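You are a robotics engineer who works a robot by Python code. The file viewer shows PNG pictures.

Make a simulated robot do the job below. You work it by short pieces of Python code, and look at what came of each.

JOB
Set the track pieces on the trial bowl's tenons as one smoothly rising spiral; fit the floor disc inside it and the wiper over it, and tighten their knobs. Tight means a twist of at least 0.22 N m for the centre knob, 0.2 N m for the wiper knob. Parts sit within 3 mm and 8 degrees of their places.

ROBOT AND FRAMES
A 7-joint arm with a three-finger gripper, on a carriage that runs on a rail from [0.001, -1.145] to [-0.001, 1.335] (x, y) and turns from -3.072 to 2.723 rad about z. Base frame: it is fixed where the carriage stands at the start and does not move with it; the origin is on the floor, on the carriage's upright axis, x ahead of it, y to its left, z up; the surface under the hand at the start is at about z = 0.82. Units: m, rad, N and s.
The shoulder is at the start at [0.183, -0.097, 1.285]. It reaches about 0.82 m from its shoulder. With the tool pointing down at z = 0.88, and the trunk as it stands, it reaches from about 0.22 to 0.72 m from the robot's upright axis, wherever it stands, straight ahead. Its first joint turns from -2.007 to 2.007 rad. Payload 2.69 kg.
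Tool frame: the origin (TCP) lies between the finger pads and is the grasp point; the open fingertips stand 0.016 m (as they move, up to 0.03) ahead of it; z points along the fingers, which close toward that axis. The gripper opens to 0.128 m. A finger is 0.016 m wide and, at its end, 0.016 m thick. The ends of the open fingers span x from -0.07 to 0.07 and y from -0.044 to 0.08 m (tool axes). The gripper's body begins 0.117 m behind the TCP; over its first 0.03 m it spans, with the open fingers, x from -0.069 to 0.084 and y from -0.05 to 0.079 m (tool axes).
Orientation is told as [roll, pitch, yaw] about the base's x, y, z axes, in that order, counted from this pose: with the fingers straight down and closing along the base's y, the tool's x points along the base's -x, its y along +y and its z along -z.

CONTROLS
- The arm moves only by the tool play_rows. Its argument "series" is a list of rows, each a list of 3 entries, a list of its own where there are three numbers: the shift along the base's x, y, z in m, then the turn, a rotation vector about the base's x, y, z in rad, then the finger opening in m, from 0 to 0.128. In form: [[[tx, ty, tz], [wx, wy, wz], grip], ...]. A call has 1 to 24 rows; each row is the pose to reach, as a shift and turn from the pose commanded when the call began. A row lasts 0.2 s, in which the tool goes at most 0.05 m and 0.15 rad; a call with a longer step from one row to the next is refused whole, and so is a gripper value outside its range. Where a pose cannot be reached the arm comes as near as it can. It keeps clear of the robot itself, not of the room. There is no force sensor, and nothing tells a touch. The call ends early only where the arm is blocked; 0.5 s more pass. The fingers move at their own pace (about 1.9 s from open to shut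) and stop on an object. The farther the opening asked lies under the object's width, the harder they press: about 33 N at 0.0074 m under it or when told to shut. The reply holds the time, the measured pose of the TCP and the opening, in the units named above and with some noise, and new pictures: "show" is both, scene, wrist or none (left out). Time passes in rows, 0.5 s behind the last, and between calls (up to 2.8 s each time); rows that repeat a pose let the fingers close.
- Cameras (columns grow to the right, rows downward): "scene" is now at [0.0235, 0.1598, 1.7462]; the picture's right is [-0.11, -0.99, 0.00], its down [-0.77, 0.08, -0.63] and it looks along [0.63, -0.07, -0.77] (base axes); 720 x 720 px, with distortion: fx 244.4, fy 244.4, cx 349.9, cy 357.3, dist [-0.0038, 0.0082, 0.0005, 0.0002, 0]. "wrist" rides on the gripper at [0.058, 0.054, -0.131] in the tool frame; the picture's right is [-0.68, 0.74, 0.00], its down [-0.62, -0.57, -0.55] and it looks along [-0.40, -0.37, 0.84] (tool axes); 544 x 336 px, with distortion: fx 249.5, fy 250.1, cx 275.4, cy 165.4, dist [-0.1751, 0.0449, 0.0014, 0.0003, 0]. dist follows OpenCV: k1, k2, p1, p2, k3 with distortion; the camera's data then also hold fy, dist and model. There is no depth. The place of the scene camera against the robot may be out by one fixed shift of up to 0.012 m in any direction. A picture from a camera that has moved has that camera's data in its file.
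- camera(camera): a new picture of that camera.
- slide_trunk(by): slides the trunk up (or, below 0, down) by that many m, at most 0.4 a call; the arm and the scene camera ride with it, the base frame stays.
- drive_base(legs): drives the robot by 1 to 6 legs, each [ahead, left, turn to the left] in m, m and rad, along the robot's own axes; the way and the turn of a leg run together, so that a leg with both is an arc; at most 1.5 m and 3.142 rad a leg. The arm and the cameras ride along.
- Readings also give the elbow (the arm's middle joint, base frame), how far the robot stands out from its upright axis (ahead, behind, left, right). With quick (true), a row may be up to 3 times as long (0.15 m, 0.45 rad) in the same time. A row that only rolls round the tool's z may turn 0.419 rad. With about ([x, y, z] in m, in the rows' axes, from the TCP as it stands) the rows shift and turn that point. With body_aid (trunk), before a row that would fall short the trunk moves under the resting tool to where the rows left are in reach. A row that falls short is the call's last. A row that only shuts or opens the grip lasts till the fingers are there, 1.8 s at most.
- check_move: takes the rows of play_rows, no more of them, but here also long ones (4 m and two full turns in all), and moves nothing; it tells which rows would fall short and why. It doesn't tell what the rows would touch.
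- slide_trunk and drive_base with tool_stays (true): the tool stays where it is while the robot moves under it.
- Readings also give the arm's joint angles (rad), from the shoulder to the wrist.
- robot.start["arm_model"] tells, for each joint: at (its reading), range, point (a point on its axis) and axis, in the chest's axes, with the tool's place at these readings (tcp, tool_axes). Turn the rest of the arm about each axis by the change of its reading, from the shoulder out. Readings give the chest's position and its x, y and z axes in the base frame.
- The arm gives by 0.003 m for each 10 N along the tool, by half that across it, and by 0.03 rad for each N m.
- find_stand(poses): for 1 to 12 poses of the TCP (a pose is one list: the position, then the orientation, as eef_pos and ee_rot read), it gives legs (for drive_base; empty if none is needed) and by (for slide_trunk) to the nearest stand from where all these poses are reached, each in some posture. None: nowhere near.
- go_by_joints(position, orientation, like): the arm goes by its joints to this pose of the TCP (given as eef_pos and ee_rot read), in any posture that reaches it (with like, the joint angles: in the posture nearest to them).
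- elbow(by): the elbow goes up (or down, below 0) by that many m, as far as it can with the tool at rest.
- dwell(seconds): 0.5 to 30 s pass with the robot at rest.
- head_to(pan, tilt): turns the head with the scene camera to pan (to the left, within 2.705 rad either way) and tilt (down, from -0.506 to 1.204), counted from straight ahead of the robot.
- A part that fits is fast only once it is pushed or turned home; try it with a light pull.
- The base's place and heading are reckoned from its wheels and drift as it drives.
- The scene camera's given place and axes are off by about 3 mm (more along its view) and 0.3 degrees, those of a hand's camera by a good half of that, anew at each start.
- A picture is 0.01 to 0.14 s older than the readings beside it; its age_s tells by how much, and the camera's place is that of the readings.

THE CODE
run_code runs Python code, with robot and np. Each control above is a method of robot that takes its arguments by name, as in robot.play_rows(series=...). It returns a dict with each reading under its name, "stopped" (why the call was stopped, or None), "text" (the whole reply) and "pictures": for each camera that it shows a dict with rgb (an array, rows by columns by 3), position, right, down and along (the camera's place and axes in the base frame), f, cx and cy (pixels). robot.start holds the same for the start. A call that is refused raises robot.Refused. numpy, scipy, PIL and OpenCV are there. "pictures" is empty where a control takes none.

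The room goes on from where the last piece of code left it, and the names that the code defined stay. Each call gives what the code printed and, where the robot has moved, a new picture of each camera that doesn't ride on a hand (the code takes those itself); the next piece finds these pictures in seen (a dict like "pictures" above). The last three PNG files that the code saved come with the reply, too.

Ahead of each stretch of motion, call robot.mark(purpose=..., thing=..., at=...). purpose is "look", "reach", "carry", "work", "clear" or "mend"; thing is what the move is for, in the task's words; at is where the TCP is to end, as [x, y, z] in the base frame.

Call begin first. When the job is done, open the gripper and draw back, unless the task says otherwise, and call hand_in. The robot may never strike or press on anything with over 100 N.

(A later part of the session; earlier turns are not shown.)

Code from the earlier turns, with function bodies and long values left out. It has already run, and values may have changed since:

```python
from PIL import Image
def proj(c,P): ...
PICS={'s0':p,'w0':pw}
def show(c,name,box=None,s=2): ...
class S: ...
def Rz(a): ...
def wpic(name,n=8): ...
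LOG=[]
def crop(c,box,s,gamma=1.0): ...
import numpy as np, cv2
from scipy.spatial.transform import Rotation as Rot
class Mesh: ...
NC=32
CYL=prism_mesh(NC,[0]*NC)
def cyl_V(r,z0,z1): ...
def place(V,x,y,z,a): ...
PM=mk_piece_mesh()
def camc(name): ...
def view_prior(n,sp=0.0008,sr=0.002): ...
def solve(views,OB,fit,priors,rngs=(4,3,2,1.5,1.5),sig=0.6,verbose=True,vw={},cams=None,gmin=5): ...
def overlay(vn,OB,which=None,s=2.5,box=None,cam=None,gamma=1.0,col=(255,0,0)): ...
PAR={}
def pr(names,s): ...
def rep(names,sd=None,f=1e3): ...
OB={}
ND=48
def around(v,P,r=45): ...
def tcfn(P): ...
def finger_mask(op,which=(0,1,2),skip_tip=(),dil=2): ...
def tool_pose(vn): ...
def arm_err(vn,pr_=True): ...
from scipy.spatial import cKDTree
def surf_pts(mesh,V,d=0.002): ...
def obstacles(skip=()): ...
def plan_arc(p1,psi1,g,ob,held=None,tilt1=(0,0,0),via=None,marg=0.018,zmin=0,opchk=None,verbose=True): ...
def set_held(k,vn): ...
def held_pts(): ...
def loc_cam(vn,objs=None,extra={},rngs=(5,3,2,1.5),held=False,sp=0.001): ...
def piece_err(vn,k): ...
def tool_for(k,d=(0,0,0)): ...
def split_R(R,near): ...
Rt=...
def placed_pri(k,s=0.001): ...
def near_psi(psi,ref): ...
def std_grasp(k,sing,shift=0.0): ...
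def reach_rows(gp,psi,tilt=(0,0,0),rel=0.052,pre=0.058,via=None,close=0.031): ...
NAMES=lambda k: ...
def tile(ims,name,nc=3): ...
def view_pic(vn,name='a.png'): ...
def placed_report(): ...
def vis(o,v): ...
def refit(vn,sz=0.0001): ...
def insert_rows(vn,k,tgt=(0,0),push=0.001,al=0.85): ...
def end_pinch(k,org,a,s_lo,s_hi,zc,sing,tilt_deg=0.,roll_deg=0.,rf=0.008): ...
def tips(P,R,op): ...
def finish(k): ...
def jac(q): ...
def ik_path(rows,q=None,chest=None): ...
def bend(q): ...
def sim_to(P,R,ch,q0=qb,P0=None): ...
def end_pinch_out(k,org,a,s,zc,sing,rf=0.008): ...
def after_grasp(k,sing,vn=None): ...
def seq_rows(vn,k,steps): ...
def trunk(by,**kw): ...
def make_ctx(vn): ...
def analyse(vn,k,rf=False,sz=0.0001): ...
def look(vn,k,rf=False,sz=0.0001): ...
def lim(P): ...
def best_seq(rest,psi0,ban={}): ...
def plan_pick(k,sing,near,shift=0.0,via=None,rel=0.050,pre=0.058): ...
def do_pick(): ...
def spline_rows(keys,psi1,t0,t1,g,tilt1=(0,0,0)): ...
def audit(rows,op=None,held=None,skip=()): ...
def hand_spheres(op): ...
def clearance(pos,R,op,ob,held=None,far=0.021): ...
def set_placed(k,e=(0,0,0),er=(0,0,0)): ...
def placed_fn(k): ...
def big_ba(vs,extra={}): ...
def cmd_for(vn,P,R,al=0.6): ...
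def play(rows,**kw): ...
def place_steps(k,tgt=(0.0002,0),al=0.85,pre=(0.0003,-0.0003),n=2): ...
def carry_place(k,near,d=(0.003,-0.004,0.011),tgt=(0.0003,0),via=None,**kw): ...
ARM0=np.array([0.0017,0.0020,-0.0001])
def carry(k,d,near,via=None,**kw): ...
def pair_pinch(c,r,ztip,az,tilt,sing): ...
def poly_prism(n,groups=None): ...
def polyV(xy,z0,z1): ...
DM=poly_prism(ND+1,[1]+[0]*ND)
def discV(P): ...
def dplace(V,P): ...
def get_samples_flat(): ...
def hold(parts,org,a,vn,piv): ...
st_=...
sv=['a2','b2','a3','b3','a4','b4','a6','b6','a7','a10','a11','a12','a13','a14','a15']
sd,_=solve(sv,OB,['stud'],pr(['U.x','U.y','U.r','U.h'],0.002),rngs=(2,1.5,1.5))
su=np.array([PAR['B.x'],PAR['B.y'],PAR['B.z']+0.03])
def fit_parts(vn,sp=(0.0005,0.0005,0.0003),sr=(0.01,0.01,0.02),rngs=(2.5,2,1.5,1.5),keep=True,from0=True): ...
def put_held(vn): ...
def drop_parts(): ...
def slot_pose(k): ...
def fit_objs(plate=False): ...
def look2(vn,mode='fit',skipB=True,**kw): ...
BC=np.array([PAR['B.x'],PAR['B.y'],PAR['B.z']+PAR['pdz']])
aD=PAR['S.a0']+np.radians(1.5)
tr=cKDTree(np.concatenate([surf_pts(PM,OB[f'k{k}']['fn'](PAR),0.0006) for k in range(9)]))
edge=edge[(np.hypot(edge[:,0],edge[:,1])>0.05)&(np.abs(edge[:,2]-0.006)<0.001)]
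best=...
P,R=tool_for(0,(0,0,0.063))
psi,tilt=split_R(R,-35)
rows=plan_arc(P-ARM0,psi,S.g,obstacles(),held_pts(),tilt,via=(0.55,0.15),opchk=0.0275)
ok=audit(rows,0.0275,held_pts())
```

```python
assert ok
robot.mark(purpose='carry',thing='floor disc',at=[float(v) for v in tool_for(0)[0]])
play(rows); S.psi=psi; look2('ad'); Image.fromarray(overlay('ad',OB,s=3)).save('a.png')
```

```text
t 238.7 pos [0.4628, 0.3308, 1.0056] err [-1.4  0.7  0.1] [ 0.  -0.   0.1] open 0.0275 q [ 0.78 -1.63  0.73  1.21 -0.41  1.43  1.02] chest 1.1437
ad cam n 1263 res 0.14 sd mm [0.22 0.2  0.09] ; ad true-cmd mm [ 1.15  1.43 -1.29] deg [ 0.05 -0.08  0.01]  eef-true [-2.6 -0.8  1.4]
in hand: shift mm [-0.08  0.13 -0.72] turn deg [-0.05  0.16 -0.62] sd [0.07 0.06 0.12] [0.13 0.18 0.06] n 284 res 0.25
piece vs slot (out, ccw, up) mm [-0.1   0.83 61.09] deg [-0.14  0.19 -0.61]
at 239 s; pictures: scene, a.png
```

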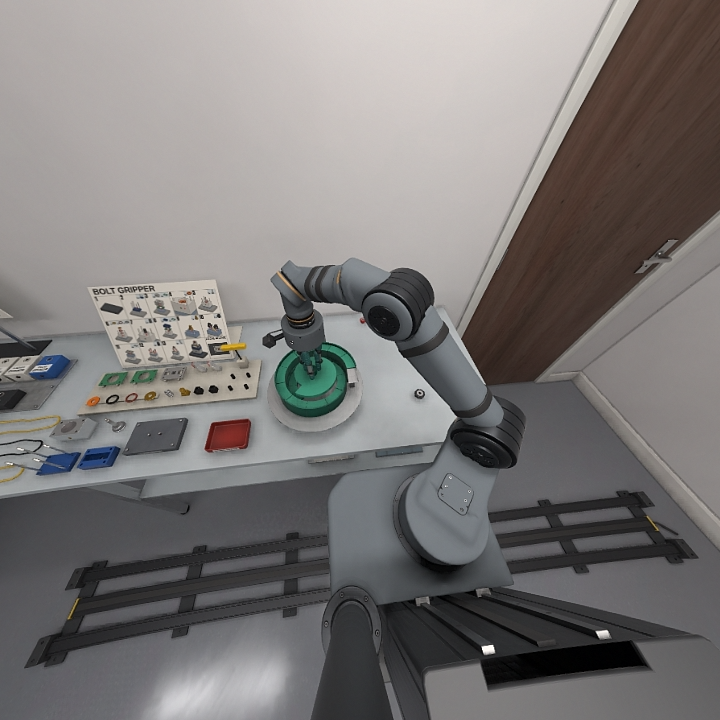

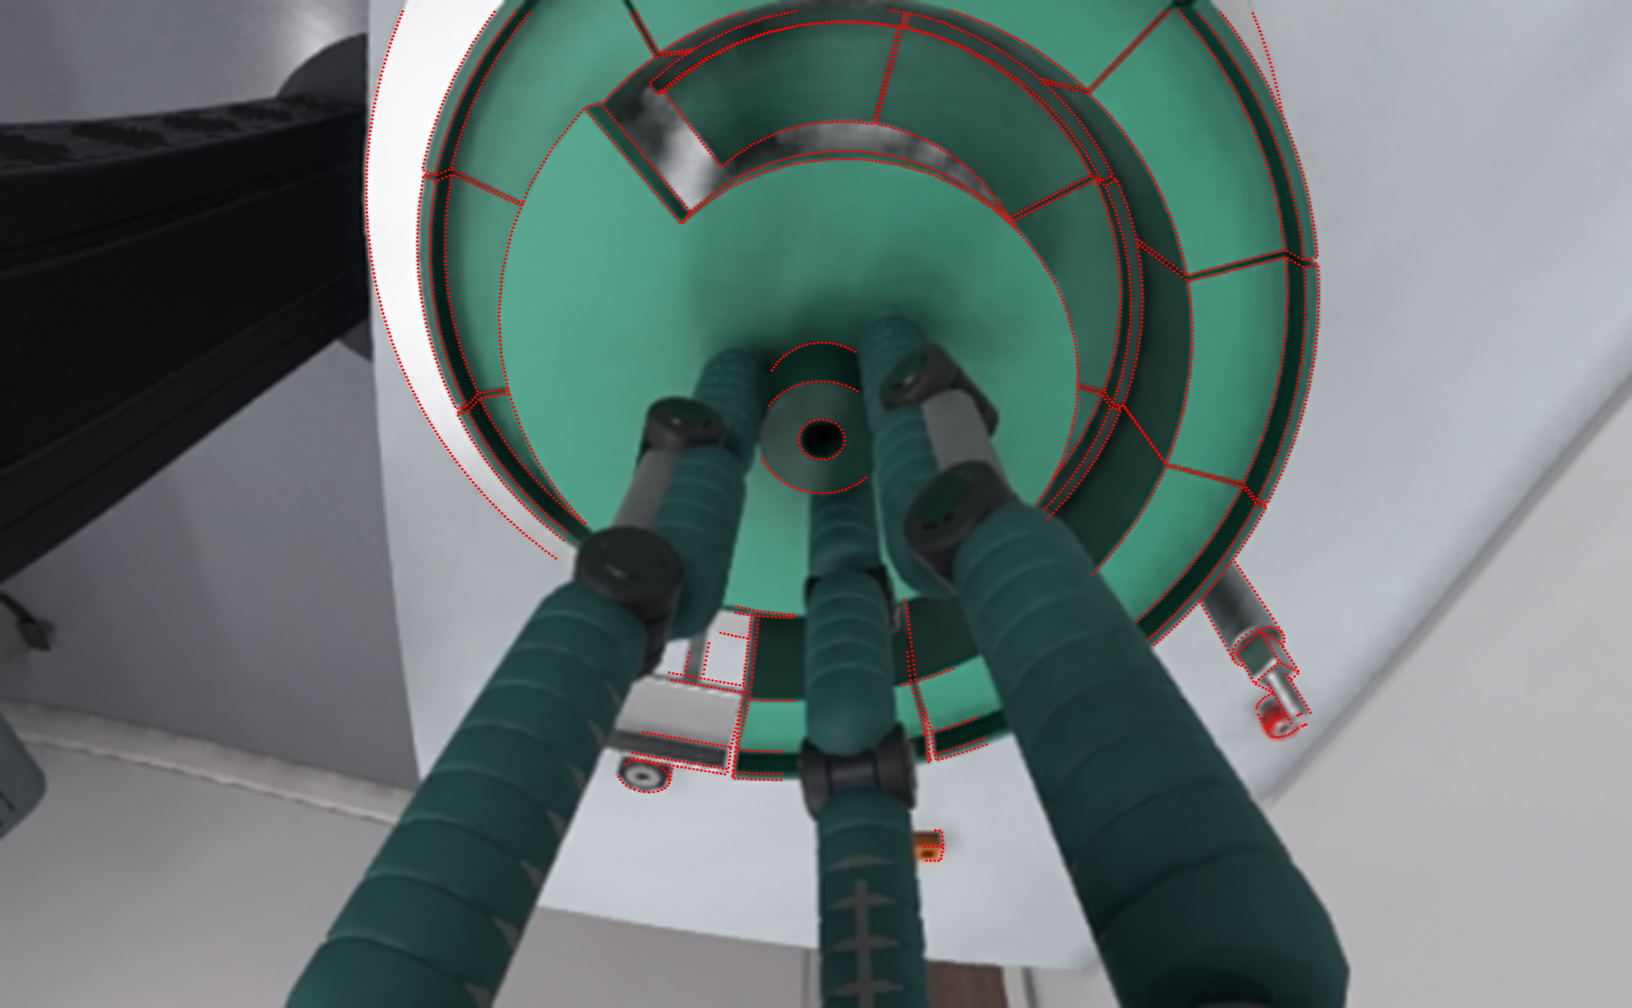

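```python
S.Hp=np.array([S.Hp[0],S.Hp[1],S.Hp0[2]])
play(seq_rows('ad',0,[((0,0,0.0525),2,0.7)])); e,er=look2('bd','check')
assert np.abs(e[:2]).max()<0.0015
play(seq_rows('bd',0,[((0,0,0.051),1,1.0),((0,0,0.040),2,0.85)])); e,er=look2('cd','check')
Image.fromarray(overlay('cd',OB,s=3)).save('a.png')
```

```text
t 239.6 pos [0.4655, 0.3313, 0.9964] err [0.8 0.6 0.5] [ 0.1 -0.3  0.1] open 0.0275 q [ 0.78 -1.64  0.74  1.22 -0.4   1.4   1.03] chest 1.1437
bd cam n 1382 res 0.14 sd mm [0.2  0.18 0.08] ; bd true-cmd mm [ 1.03  1.53 -1.36] deg [ 0.12 -0.34 -0.08]  eef-true [-0.2 -0.9  1.9]
in hand: shift mm [-0.14 -0.03 -0.93] turn deg [ 0.21 -0.03 -0.02] sd [0.07 0.06 0.09] [0.11 0.14 0.06] n 300 res 0.25
piece vs slot (out, ccw, up) mm [ 0.06  0.07 52.07] deg [-0.21  0.16 -0.09]
t 240.7 pos [0.4641, 0.3318, 0.9832] err [-0.8  1.1 -0.4] [ 0.2 -0.1 -0.2] open 0.0275 q [ 0.8  -1.65  0.77  1.22 -0.38  1.37  1.03] chest 1.1437
cd cam n 1469 res 0.15 sd mm [0.18 0.15 0.07] ; cd true-cmd mm [ 0.55  1.31 -1.41] deg [ 0.15 -0.18 -0.17]  eef-true [-1.3 -0.2  1. ]
in hand: shift mm [ 0.02 -0.03 -0.8 ] turn deg [ 0.11  0.01 -0.11] sd [0.08 0.06 0.1 ] [0.1  0.12 0.06] n 274 res 0.21
piece vs slot (out, ccw, up) mm [ 0.39  0.65 39.77] deg [ 0.07 -0.15 -0.09]
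at 241 s; pictures: scene, a.png
```

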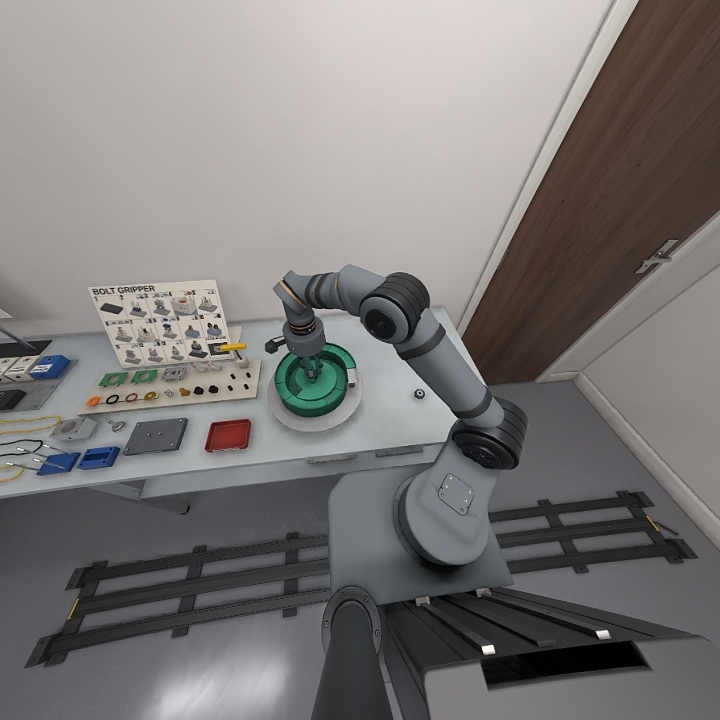

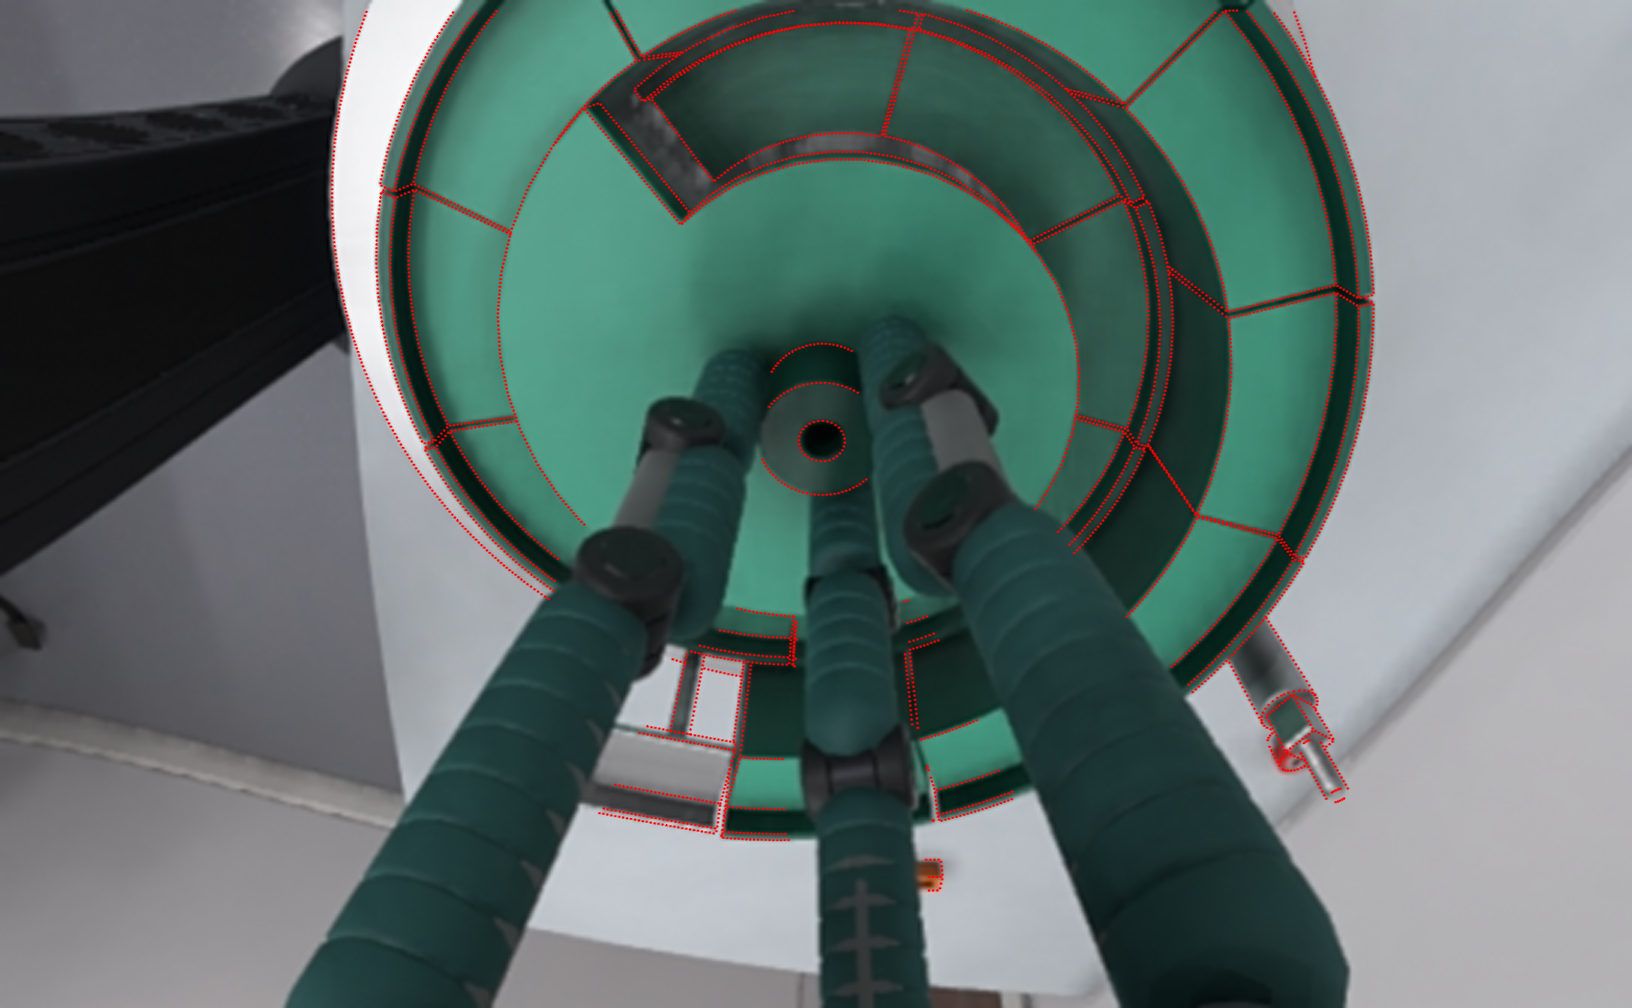

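```python
import inspect
robot.mark(purpose='carry',thing='floor disc',at=[0.464,0.332,0.943])
rows=seq_rows(S.vn,0,[((0,0,0.026),2,0.9)])
print([np.round(r[0],4) for r in rows], S.pos)
play(rows)
e=look2('cd2','check')
print(e)
view_pic('cd2','a.png')
```

```text
[array([0.4651, 0.3308, 0.9767]), array([0.4653, 0.3309, 0.9697])] [0.4649 0.3307 0.9836]
t 241.3 pos [0.4647, 0.3315, 0.9764] err [-0.6  0.6  6.7] [ 0.2 -0.  -0.4] open 0.0275 q [ 0.8  -1.65  0.78  1.22 -0.37  1.35  1.04] chest 1.1444
cd2 cam n 1498 res 0.14 sd mm [0.17 0.14 0.07] ; cd2 true-cmd mm [0.18 1.2  6.2 ] deg [ 0.28 -0.17 -0.33]  eef-true [-0.8 -0.6  0.5]
in hand: shift mm [ 0.13  0.01 -0.61] turn deg [-0.04 -0.11 -0.29] sd [0.07 0.06 0.11] [0.1  0.13 0.06] n 254 res 0.19
piece vs slot (out, ccw, up) mm [ 0.34  0.36 33.47] deg [-0.1  -0.09 -0.16]
(array([0.0003, 0.0004, 0.0335]), array([-0.0978, -0.088 , -0.1556]))
at 241 s; pictures: scene, a.png
```

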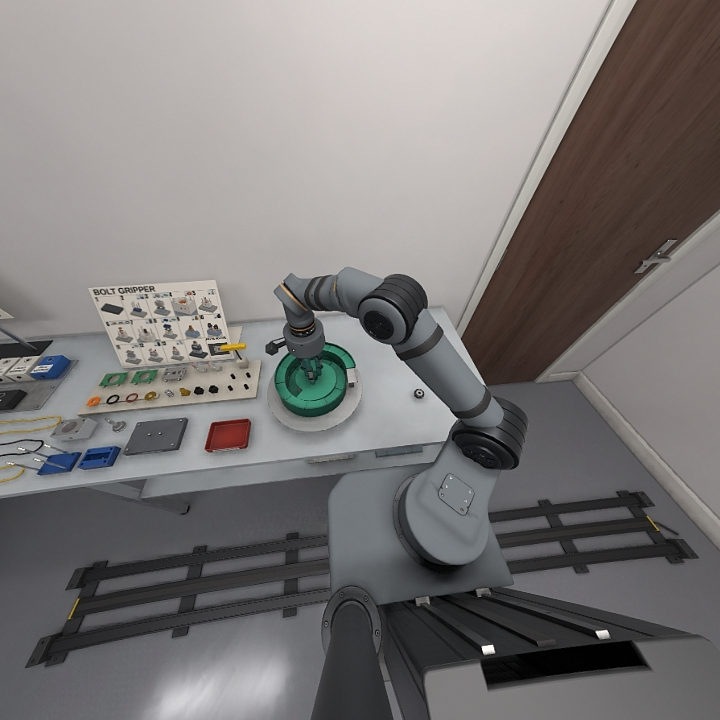

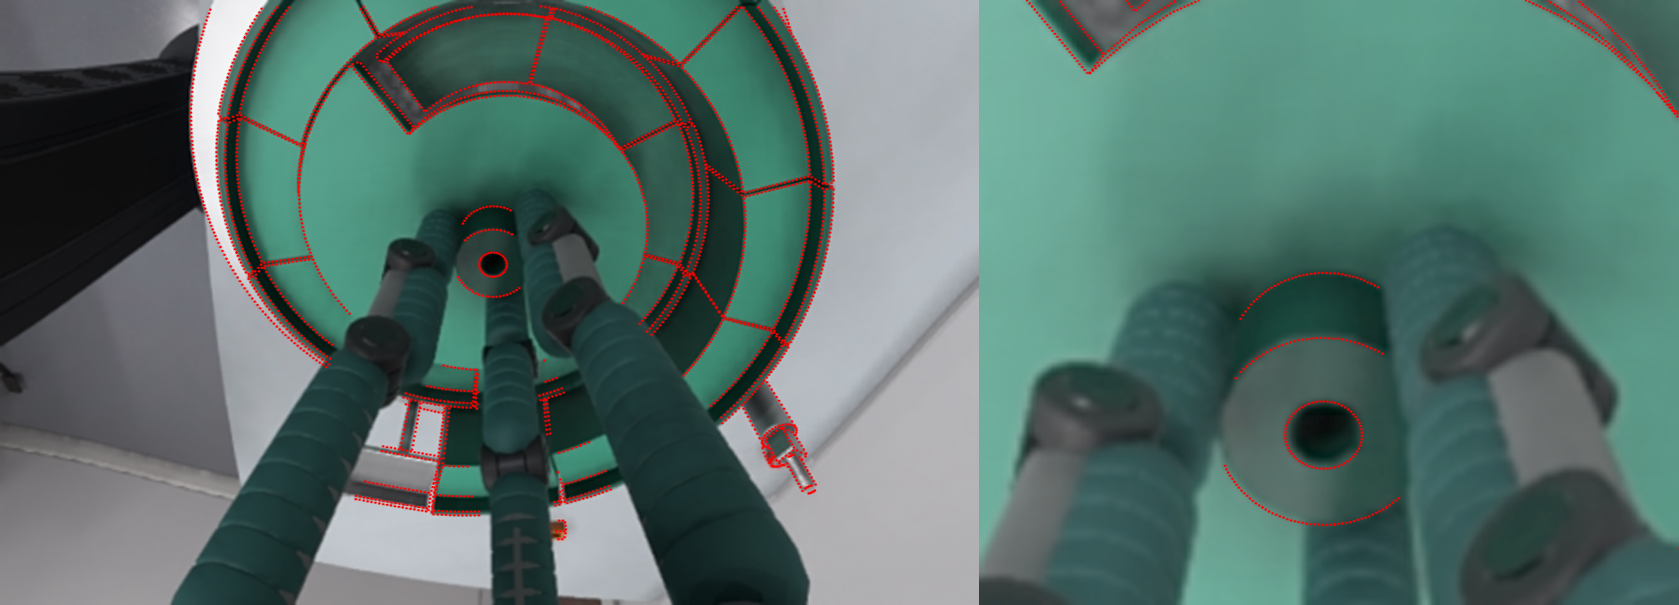

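```python
print([round(b[0]-a[0],1) for a,b in zip(LOG[-30:-1],LOG[-29:])])
B=np.array([PAR['B.x'],PAR['B.y'],PAR['B.z']])
ims=[]
for v in PICS:
    c=PICS[v]
    if 'cpos' not in c: continue
    try:
        cc=camc(v); u=proj(cc,B+[0,0,0.025])[0]; d=np.linalg.norm(cc['position']-B); el=np.degrees(np.arcsin((cc['position']-B)[2]/d))
        if 20<u[0]<524 and 30<u[1]<310: print(v,np.round(u),round(d,3),round(el))
    except Exception as e: pass
show(PICS['cd2'],'a.png',box=(120,0,440,240),s=5)
```

```text
[6.0, 0.9, 1.3, 6.3, 4.9, 0.6, 0.9, 5.1, 1.8, 5.5, 0.7, 1.5, 4.7, 4.5, 1.0, 1.0, 2.6, 1.9, 4.9, 1.1, 1.1, 4.5, 6.0, 4.8, 6.2, 3.9, 0.9, 1.1, 0.6]
v4 [230. 131.] 0.345 64
a0 [283. 223.] 0.234 48
a0b [284. 223.] 0.234 48
b0 [287. 220.] 0.232 48
c0 [288. 227.] 0.225 47
d0 [287. 228.] 0.225 47
a1 [285. 224.] 0.241 48
b1 [287. 218.] 0.238 48
c1 [289. 227.] 0.232 46
a2 [153.  92.] 0.203 63
b2 [155.  98.] 0.203 63
c2 [149. 104.] 0.196 60
a3 [151.  90.] 0.207 63
b3 [149.  94.] 0.205 62
c3 [145. 102.] 0.196 61
a4 [396.  44.] 0.199 67
b4 [390.  55.] 0.195 68
c4 [395.  57.] 0.187 67
a6 [397.  48.] 0.209 67
b6 [393.  44.] 0.205 68
c6 [398.  46.] 0.196 67
a7 [400.  43.] 0.215 67
b7 [393.  41.] 0.211 68
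c7 [399.  43.] 0.202 67
a8 [289. 228.] 0.273 46
b8 [291. 223.] 0.269 47
c8 [294. 231.] 0.262 46
a9 [289. 224.] 0.281 47
b9 [292. 222.] 0.274 47
c9 [293. 228.] 0.268 46
a10 [130.  73.] 0.236 61
b10 [136.  79.] 0.235 61
c10 [131.  82.] 0.227 60
a11 [131.  68.] 0.242 61
b11 [136.  77.] 0.241 61
c11 [131.  80.] 0.233 60
a12 [131.  68.] 0.248 61
b12 [135.  73.] 0.246 61
c12 [131.  76.] 0.238 60
a13 [133.  64.] 0.252 62
b13 [135.  69.] 0.25 61
c13 [130.  75.] 0.242 61
a15 [117.  63.] 0.267 59
b15 [133.  69.] 0.259 61
c15 [129.  71.] 0.251 60
ad [275. 108.] 0.25 72
bd [274. 113.] 0.241 71
cd [275. 118.] 0.229 70
cd2 [275. 122.] 0.224 69
at 241 s; pictures: a.png
```

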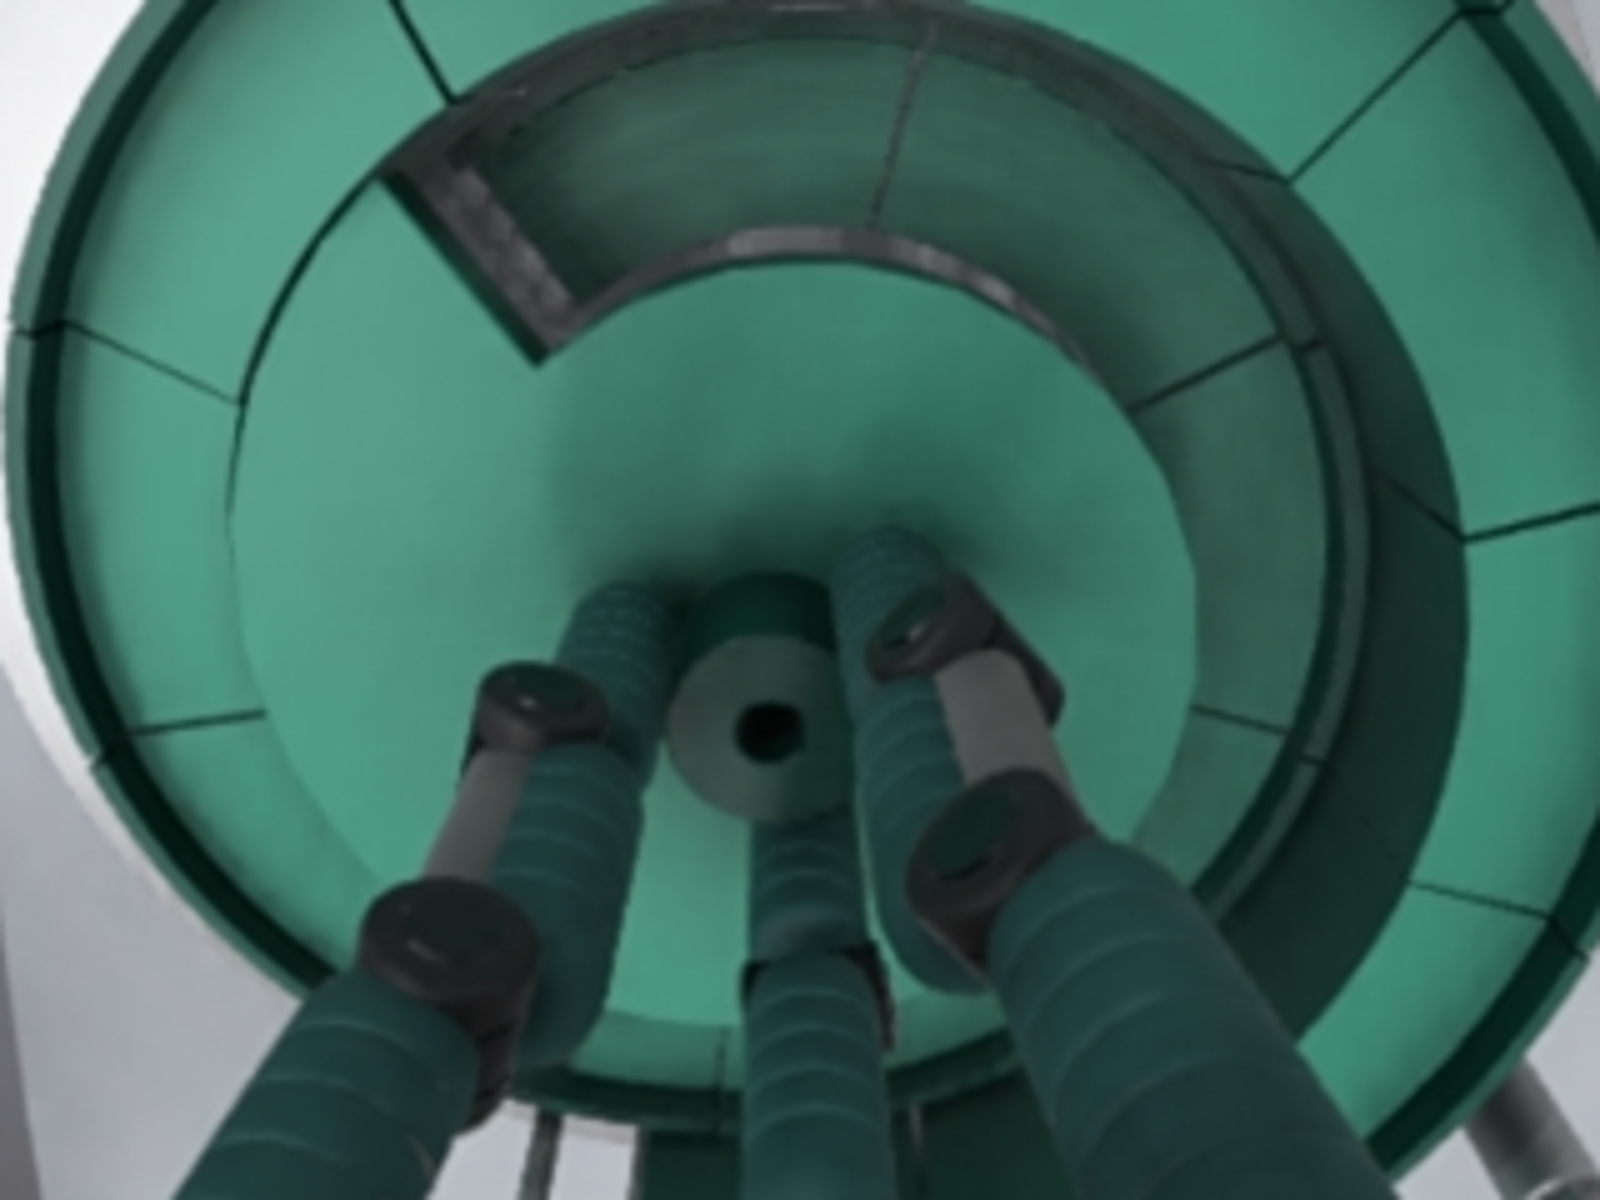

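```python
r=robot.camera(camera='wrist'); print(r['text'])
e=look2('cd3','check')
ims=[crop(PICS[v],around(v,B+[0,0,0.025],40),7) for v in ['a0','c0','c1','c8','c2','c4']]
tile(ims,'a.png')
for l in LOG[-27:-21]: print(l)
```

```text
taken
cd3 cam n 1495 res 0.14 sd mm [0.17 0.14 0.07] ; cd3 true-cmd mm [0.18 1.2  6.2 ] deg [ 0.28 -0.17 -0.33]  eef-true [-0.8 -0.6  0.5]
in hand: shift mm [ 0.11  0.   -0.61] turn deg [-0.03 -0.16 -0.3 ] sd [0.07 0.06 0.11] [0.1  0.13 0.06] n 255 res 0.19
piece vs slot (out, ccw, up) mm [ 0.34  0.37 33.47] deg [-0.1  -0.09 -0.16]
(163.2, array([0.5407, 0.4129, 0.9676]), array([0.5406, 0.4133, 0.9689]), 0.0407, None)
(169.5, array([ 0.4316, -0.1907,  0.8947]), array([ 0.4322, -0.1884,  0.8964]), 0.0407, None)
(174.4, array([0.582 , 0.3582, 0.9843]), array([0.5822, 0.3586, 0.9839]), 0.0407, None)
(175.0, array([0.5766, 0.3606, 0.9827]), array([0.5786, 0.3622, 0.9829]), 0.0407, None)
(175.9, array([0.5754, 0.3609, 0.9717]), array([0.5774, 0.3608, 0.9732]), 0.0407, None)
(181.0, array([ 0.4142, -0.257 ,  0.929 ]), array([ 0.4139, -0.2558,  0.9294]), 0.0619, None)
at 241 s; pictures: a.png
```

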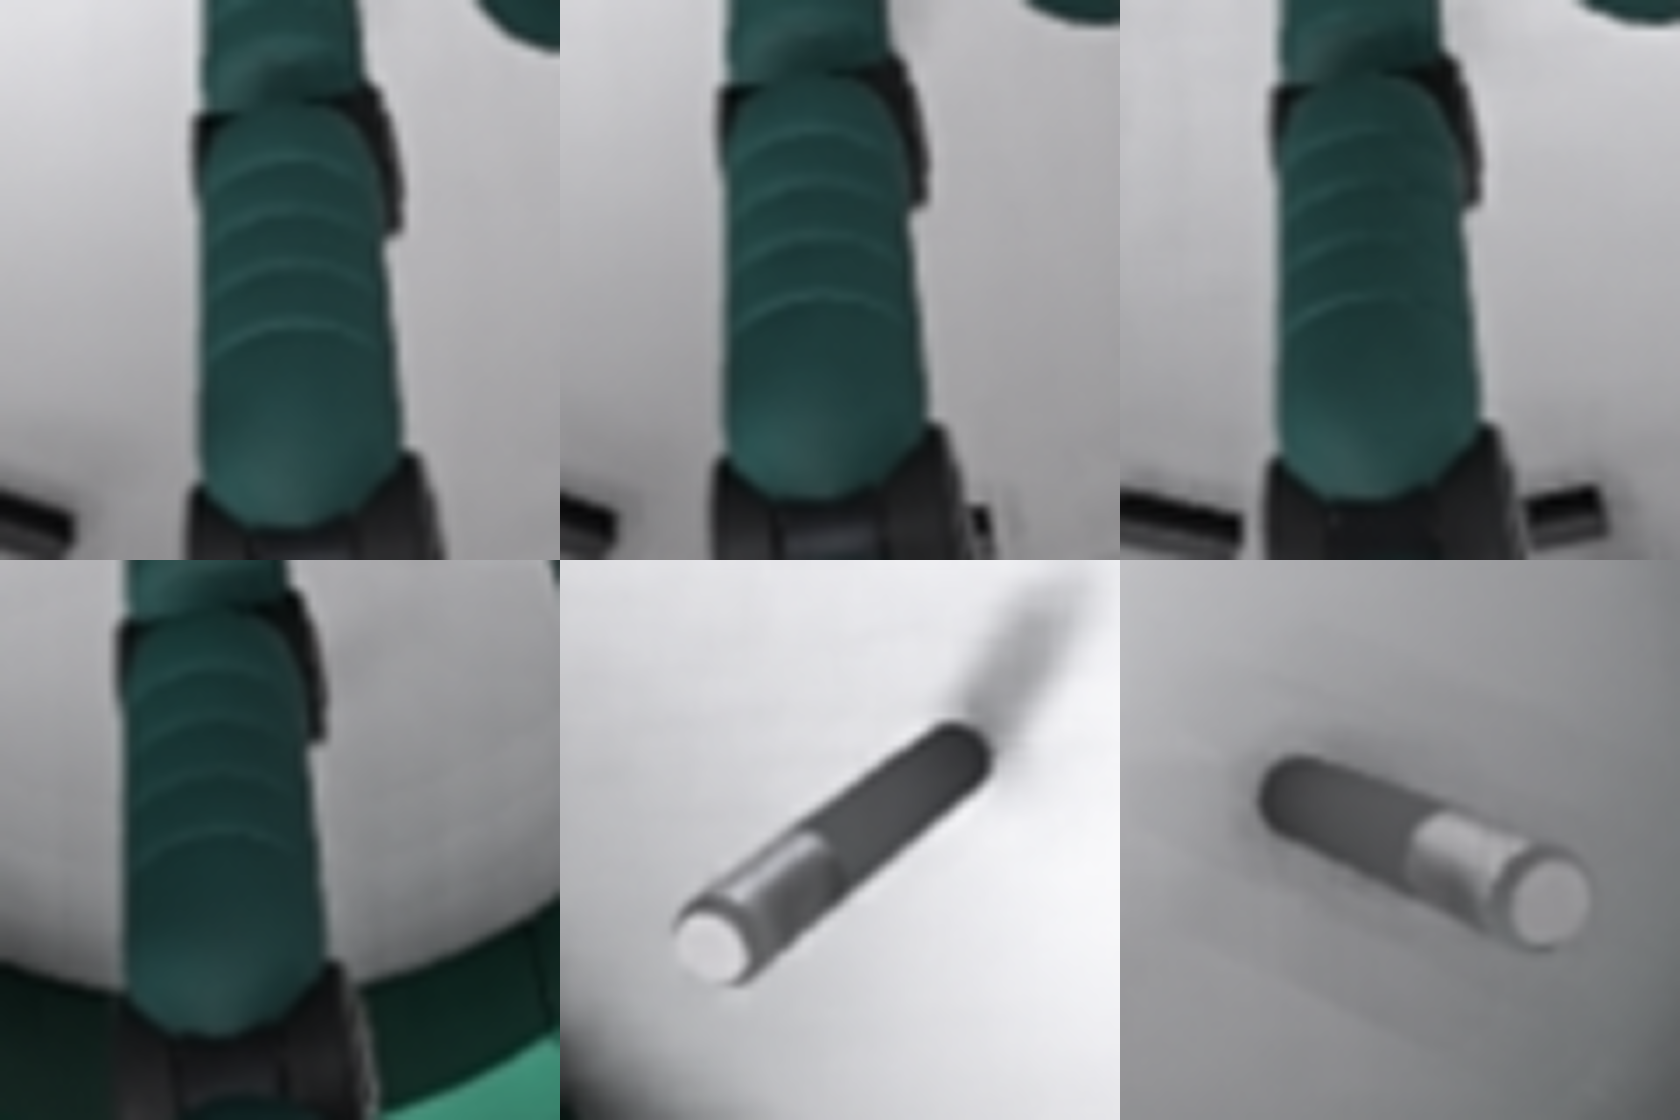

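```python
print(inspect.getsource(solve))
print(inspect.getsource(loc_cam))
print(OB['stud'], OB['stud']['fn'](PAR).min(0),OB['stud']['fn'](PAR).max(0))
P,Rt=tool_pose('cd3'); print('disc origin',P+Rt@S.Hp,'target',S.target[0], 'diff',(P+Rt@S.Hp-S.target[0])*1e3)
print([ (n,np.round(V.min(0),4),np.round(V.max(0),4)) for n,m,V,ef in S.parts])
```

```text
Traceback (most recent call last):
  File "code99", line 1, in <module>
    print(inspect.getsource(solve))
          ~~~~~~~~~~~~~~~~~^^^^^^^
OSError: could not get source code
at 241 s; pictures: none, as the robot has not moved
```

```python
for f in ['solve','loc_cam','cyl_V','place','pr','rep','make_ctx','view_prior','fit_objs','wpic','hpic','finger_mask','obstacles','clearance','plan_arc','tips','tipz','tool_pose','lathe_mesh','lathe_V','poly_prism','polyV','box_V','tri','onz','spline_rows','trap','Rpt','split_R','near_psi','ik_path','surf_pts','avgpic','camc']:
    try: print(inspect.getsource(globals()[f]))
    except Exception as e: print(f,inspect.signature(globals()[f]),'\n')
print(OB['stud'].keys(), OB['stud']['fn'](PAR).min(0),OB['stud']['fn'](PAR).max(0))
P,Rt=tool_pose('cd3'); print('disc origin',P+Rt@S.Hp,'target',S.target[0], 'diff',(P+Rt@S.Hp-S.target[0])*1e3)
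print([ (n,np.round(V.min(0),4),np.round(V.max(0),4)) for n,m,V,ef in S.parts])
```

```text
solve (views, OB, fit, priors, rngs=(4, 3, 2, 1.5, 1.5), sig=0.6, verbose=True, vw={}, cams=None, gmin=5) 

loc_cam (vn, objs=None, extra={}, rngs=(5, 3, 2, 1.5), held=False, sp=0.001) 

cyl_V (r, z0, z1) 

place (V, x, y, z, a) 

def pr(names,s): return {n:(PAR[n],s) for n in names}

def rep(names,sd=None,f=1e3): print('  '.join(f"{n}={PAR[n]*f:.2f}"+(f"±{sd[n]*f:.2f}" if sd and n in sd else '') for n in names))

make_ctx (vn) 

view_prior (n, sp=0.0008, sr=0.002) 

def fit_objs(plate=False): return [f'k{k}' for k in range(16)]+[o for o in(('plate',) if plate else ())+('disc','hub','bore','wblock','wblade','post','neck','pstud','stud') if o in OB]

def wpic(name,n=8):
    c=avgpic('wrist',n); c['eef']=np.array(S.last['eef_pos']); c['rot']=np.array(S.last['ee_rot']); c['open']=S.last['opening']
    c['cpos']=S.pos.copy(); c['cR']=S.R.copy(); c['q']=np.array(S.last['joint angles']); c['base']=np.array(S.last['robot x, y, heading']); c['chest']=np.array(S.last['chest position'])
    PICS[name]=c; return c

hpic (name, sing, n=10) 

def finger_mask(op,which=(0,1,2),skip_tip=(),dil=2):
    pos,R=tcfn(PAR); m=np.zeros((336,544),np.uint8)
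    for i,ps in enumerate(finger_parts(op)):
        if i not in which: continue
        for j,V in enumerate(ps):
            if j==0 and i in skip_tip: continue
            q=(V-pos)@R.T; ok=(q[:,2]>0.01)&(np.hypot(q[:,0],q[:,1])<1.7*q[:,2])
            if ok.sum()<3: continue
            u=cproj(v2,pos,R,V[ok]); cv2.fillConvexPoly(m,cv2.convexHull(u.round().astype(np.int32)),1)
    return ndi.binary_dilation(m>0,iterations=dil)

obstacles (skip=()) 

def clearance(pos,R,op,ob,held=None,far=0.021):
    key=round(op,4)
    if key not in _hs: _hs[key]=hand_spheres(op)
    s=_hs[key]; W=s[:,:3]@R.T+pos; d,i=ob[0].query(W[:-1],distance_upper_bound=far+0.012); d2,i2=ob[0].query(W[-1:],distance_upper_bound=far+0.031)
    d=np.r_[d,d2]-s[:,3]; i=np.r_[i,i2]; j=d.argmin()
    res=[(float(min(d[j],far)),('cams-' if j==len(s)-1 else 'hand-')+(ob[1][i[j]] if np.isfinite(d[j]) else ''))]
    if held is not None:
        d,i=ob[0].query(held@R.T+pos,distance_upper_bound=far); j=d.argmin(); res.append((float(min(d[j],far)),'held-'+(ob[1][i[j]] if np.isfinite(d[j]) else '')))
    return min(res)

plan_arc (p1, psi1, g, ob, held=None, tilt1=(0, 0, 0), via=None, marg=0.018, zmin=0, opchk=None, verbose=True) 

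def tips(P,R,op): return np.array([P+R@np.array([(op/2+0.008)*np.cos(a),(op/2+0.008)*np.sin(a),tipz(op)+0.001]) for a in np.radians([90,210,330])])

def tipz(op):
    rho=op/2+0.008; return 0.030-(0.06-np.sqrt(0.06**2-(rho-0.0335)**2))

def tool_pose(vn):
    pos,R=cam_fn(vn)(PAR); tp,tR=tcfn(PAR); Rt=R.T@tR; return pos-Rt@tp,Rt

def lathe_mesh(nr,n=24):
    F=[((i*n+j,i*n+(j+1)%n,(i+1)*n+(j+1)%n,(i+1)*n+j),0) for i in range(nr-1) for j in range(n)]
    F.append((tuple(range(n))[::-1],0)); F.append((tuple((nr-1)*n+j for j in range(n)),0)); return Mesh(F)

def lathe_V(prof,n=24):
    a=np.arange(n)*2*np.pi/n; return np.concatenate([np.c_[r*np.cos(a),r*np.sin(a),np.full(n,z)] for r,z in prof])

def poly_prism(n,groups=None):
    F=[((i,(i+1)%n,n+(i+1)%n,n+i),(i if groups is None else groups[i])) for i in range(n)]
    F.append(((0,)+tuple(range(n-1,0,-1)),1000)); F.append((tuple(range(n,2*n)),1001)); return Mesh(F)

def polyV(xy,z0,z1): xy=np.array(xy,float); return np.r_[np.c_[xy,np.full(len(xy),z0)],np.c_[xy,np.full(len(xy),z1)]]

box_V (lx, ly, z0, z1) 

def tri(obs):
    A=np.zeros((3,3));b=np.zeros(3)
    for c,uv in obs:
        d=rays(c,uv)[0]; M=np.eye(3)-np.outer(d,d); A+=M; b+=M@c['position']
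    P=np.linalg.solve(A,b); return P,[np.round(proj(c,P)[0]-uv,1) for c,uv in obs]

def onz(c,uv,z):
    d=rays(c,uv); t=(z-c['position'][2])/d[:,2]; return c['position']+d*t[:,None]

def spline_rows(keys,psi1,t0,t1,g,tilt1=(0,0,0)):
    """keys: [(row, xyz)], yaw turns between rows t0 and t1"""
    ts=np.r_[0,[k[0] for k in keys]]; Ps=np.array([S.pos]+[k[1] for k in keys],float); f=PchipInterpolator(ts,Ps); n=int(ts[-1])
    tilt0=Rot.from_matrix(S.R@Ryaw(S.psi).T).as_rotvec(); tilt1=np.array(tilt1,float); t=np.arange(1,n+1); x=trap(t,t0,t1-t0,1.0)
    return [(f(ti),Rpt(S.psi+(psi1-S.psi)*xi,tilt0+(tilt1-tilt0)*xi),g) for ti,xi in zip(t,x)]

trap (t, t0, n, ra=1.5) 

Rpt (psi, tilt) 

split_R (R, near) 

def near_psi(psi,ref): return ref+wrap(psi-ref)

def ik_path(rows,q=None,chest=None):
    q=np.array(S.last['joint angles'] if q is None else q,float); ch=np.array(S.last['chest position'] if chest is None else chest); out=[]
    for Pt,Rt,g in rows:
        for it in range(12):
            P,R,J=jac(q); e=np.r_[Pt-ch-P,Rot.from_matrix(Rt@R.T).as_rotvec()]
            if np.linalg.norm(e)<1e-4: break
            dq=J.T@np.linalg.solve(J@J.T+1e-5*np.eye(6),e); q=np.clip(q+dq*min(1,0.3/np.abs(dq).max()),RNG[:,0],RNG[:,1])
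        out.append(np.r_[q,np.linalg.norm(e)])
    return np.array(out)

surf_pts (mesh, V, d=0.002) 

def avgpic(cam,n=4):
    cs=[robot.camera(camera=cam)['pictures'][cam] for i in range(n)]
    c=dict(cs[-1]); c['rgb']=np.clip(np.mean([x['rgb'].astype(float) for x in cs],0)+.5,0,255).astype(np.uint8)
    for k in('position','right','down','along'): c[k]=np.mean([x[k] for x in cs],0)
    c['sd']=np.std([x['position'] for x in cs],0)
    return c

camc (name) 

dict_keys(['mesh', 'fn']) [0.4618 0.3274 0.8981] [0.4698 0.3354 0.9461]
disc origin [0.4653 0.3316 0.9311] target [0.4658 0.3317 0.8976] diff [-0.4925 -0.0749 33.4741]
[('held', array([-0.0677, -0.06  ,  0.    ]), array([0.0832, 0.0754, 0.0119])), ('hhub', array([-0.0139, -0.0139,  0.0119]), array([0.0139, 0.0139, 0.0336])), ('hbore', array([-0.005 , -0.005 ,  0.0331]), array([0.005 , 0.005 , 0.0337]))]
at 241 s; pictures: none, as the robot has not moved
```

```python
for k,v in {'U.x':PAR['B.x'],'U.y':PAR['B.y'],'U.r':0.004,'U.r2':0.004,'U.h':0.048,'U.h1':0.032}.items(): PAR[k]=v
SO={'shank':dict(mesh=CYL,fn=lambda P: place(cyl_V(P['U.r'],0,P['U.h1']),P['U.x'],P['U.y'],P['B.z'],0)),
    'thr':dict(mesh=CYL,fn=lambda P: place(cyl_V(P['U.r2'],P['U.h1'],P['U.h']-0.001),P['U.x'],P['U.y'],P['B.z'],0))}
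vs=['c2','b2','c3','b3','c4','b4','c6','b6','c7','b7']
sd,st_=solve(vs,SO,list(SO),pr(['U.x','U.y'],0.002)|pr(['U.r','U.r2','U.h','U.h1'],0.002),rngs=(2,1.5,1.5),verbose=False)
rep(['U.x','U.y','U.r','U.r2','U.h','U.h1'],sd)
for v in vs:
    keep={k:PAR[k] for k in('U.x','U.y')}
    print(v, st_.get(v) if isinstance(st_,dict) else '')
tile([overlay(v,SO,s=7,box=around(v,B+[0,0,0.025],40)) for v in ['c2','c3','c4','c6','c7','b2']],'a.png')
tile([overlay('cd3',OB,s=20,box=(255,125,295,165),gamma=0.5),crop(PICS['cd3'],(255,125,295,165),20,0.5)],'b.png')
```

```text
U.x=465.81±0.02  U.y=331.38±0.02  U.r=3.98±0.02  U.r2=3.97±0.02  U.h=48.94±0.08  U.h1=33.78±0.11
c2 None
b2 None
c3 None
b3 None
c4 None
b4 None
c6 None
b6 None
c7 None
b7 None
at 241 s; pictures: a.png, b.png
```

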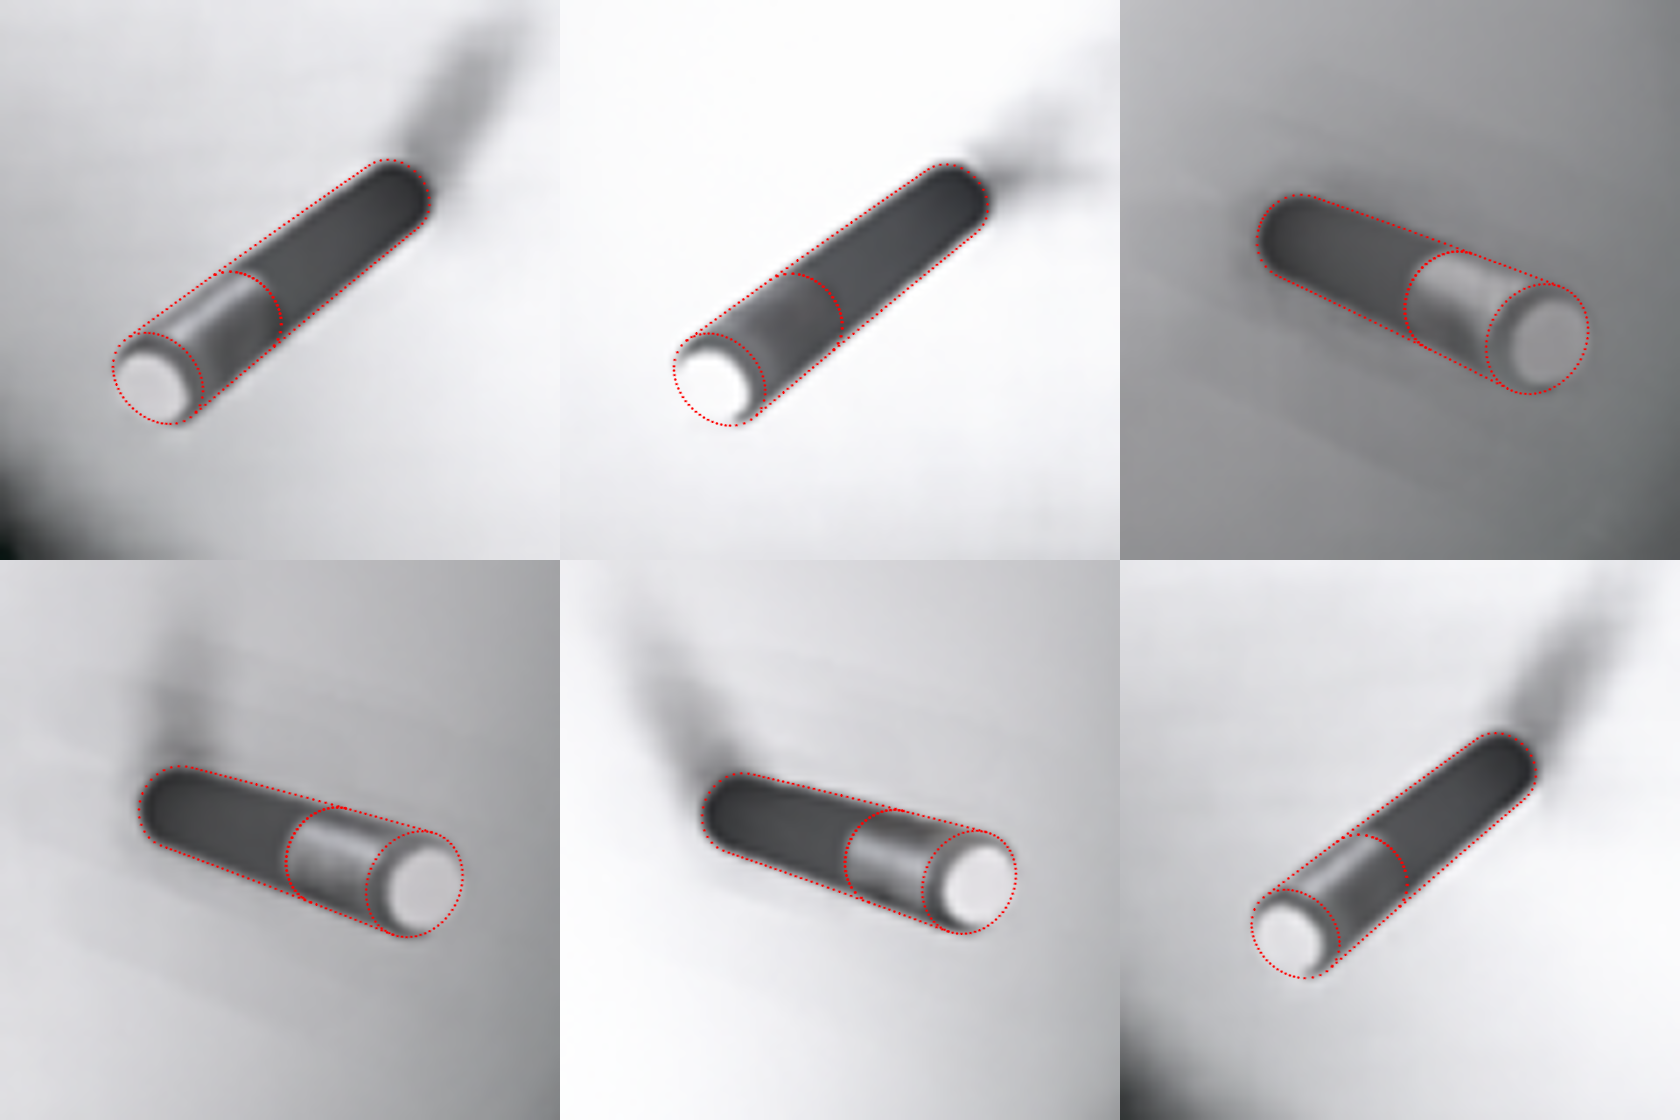

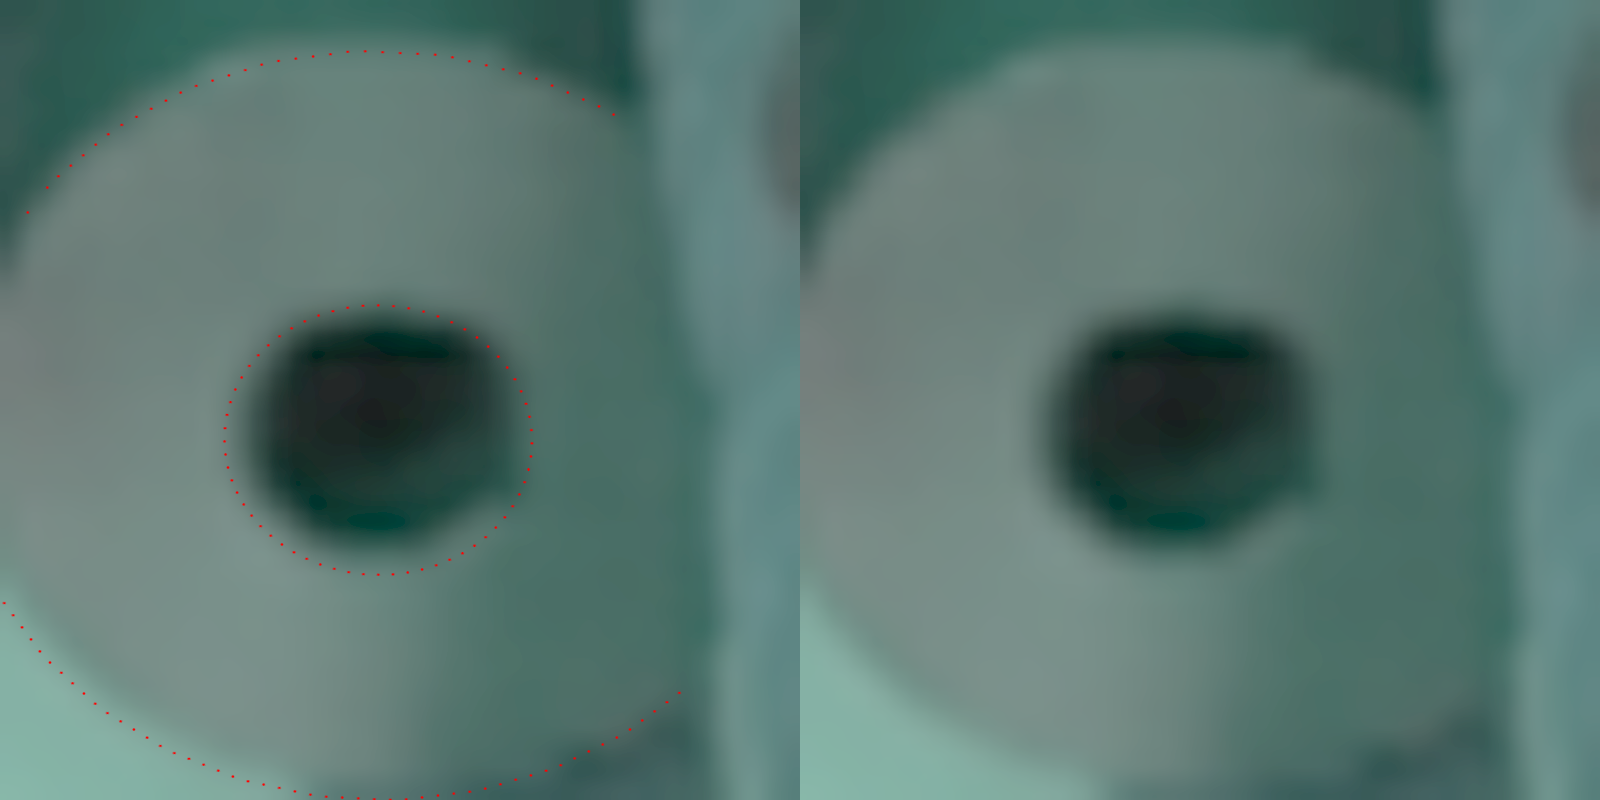

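```python
S.target=(np.array([PAR['U.x'],PAR['U.y'],S.target[0][2]]),S.target[1])
for v in ['bd','cd','cd3']:
    P,Rt=tool_pose(v); print(v,np.round((P-PICS[v]['cpos'])*1e3,2),np.round((P+Rt@S.Hp-S.target[0])*1e3,2))
d=np.array([0.9,-0.42,0]); p0=S.pos.copy()
rows=[(p0+[0,0,0.004]+d*0.0003,S.R,S.g),(p0+[0,0,0.004]+d*0.0009,S.R,S.g),(p0+[0,0,0.0035]+d*0.0015,S.R,S.g)]
play(rows)
e=look2('cd4','check')
P,Rt=tool_pose('cd4'); print(np.round((P+Rt@S.Hp-S.target[0])*1e3,2))
```

```text
bd [ 1.03  1.53 -1.36] [-0.13  0.33 52.07]
cd [ 0.55  1.31 -1.41] [-0.74  0.07 39.77]
cd3 [0.18 1.2  6.2 ] [-0.53  0.27 33.47]
t 242.0 pos [0.4652, 0.3316, 0.9764] err [-1.5  1.3  3.2] [ 0.3  0.3 -0.3] open 0.0275 q [ 0.79 -1.64  0.78  1.22 -0.37  1.35  1.03] chest 1.1439
cd4 cam n 1487 res 0.14 sd mm [0.17 0.14 0.07] ; cd4 true-cmd mm [-0.68  1.94  2.71] deg [ 0.23  0.2  -0.33]  eef-true [-0.8 -0.6  0.5]
in hand: shift mm [ 0.11 -0.   -0.6 ] turn deg [-0.01 -0.15 -0.29] sd [0.07 0.06 0.11] [0.1  0.13 0.06] n 255 res 0.18
piece vs slot (out, ccw, up) mm [ 0.46 -0.05 33.48] deg [ 0.18 -0.34 -0.16]
[-0.33  0.33 33.48]
at 242 s; pictures: scene
```

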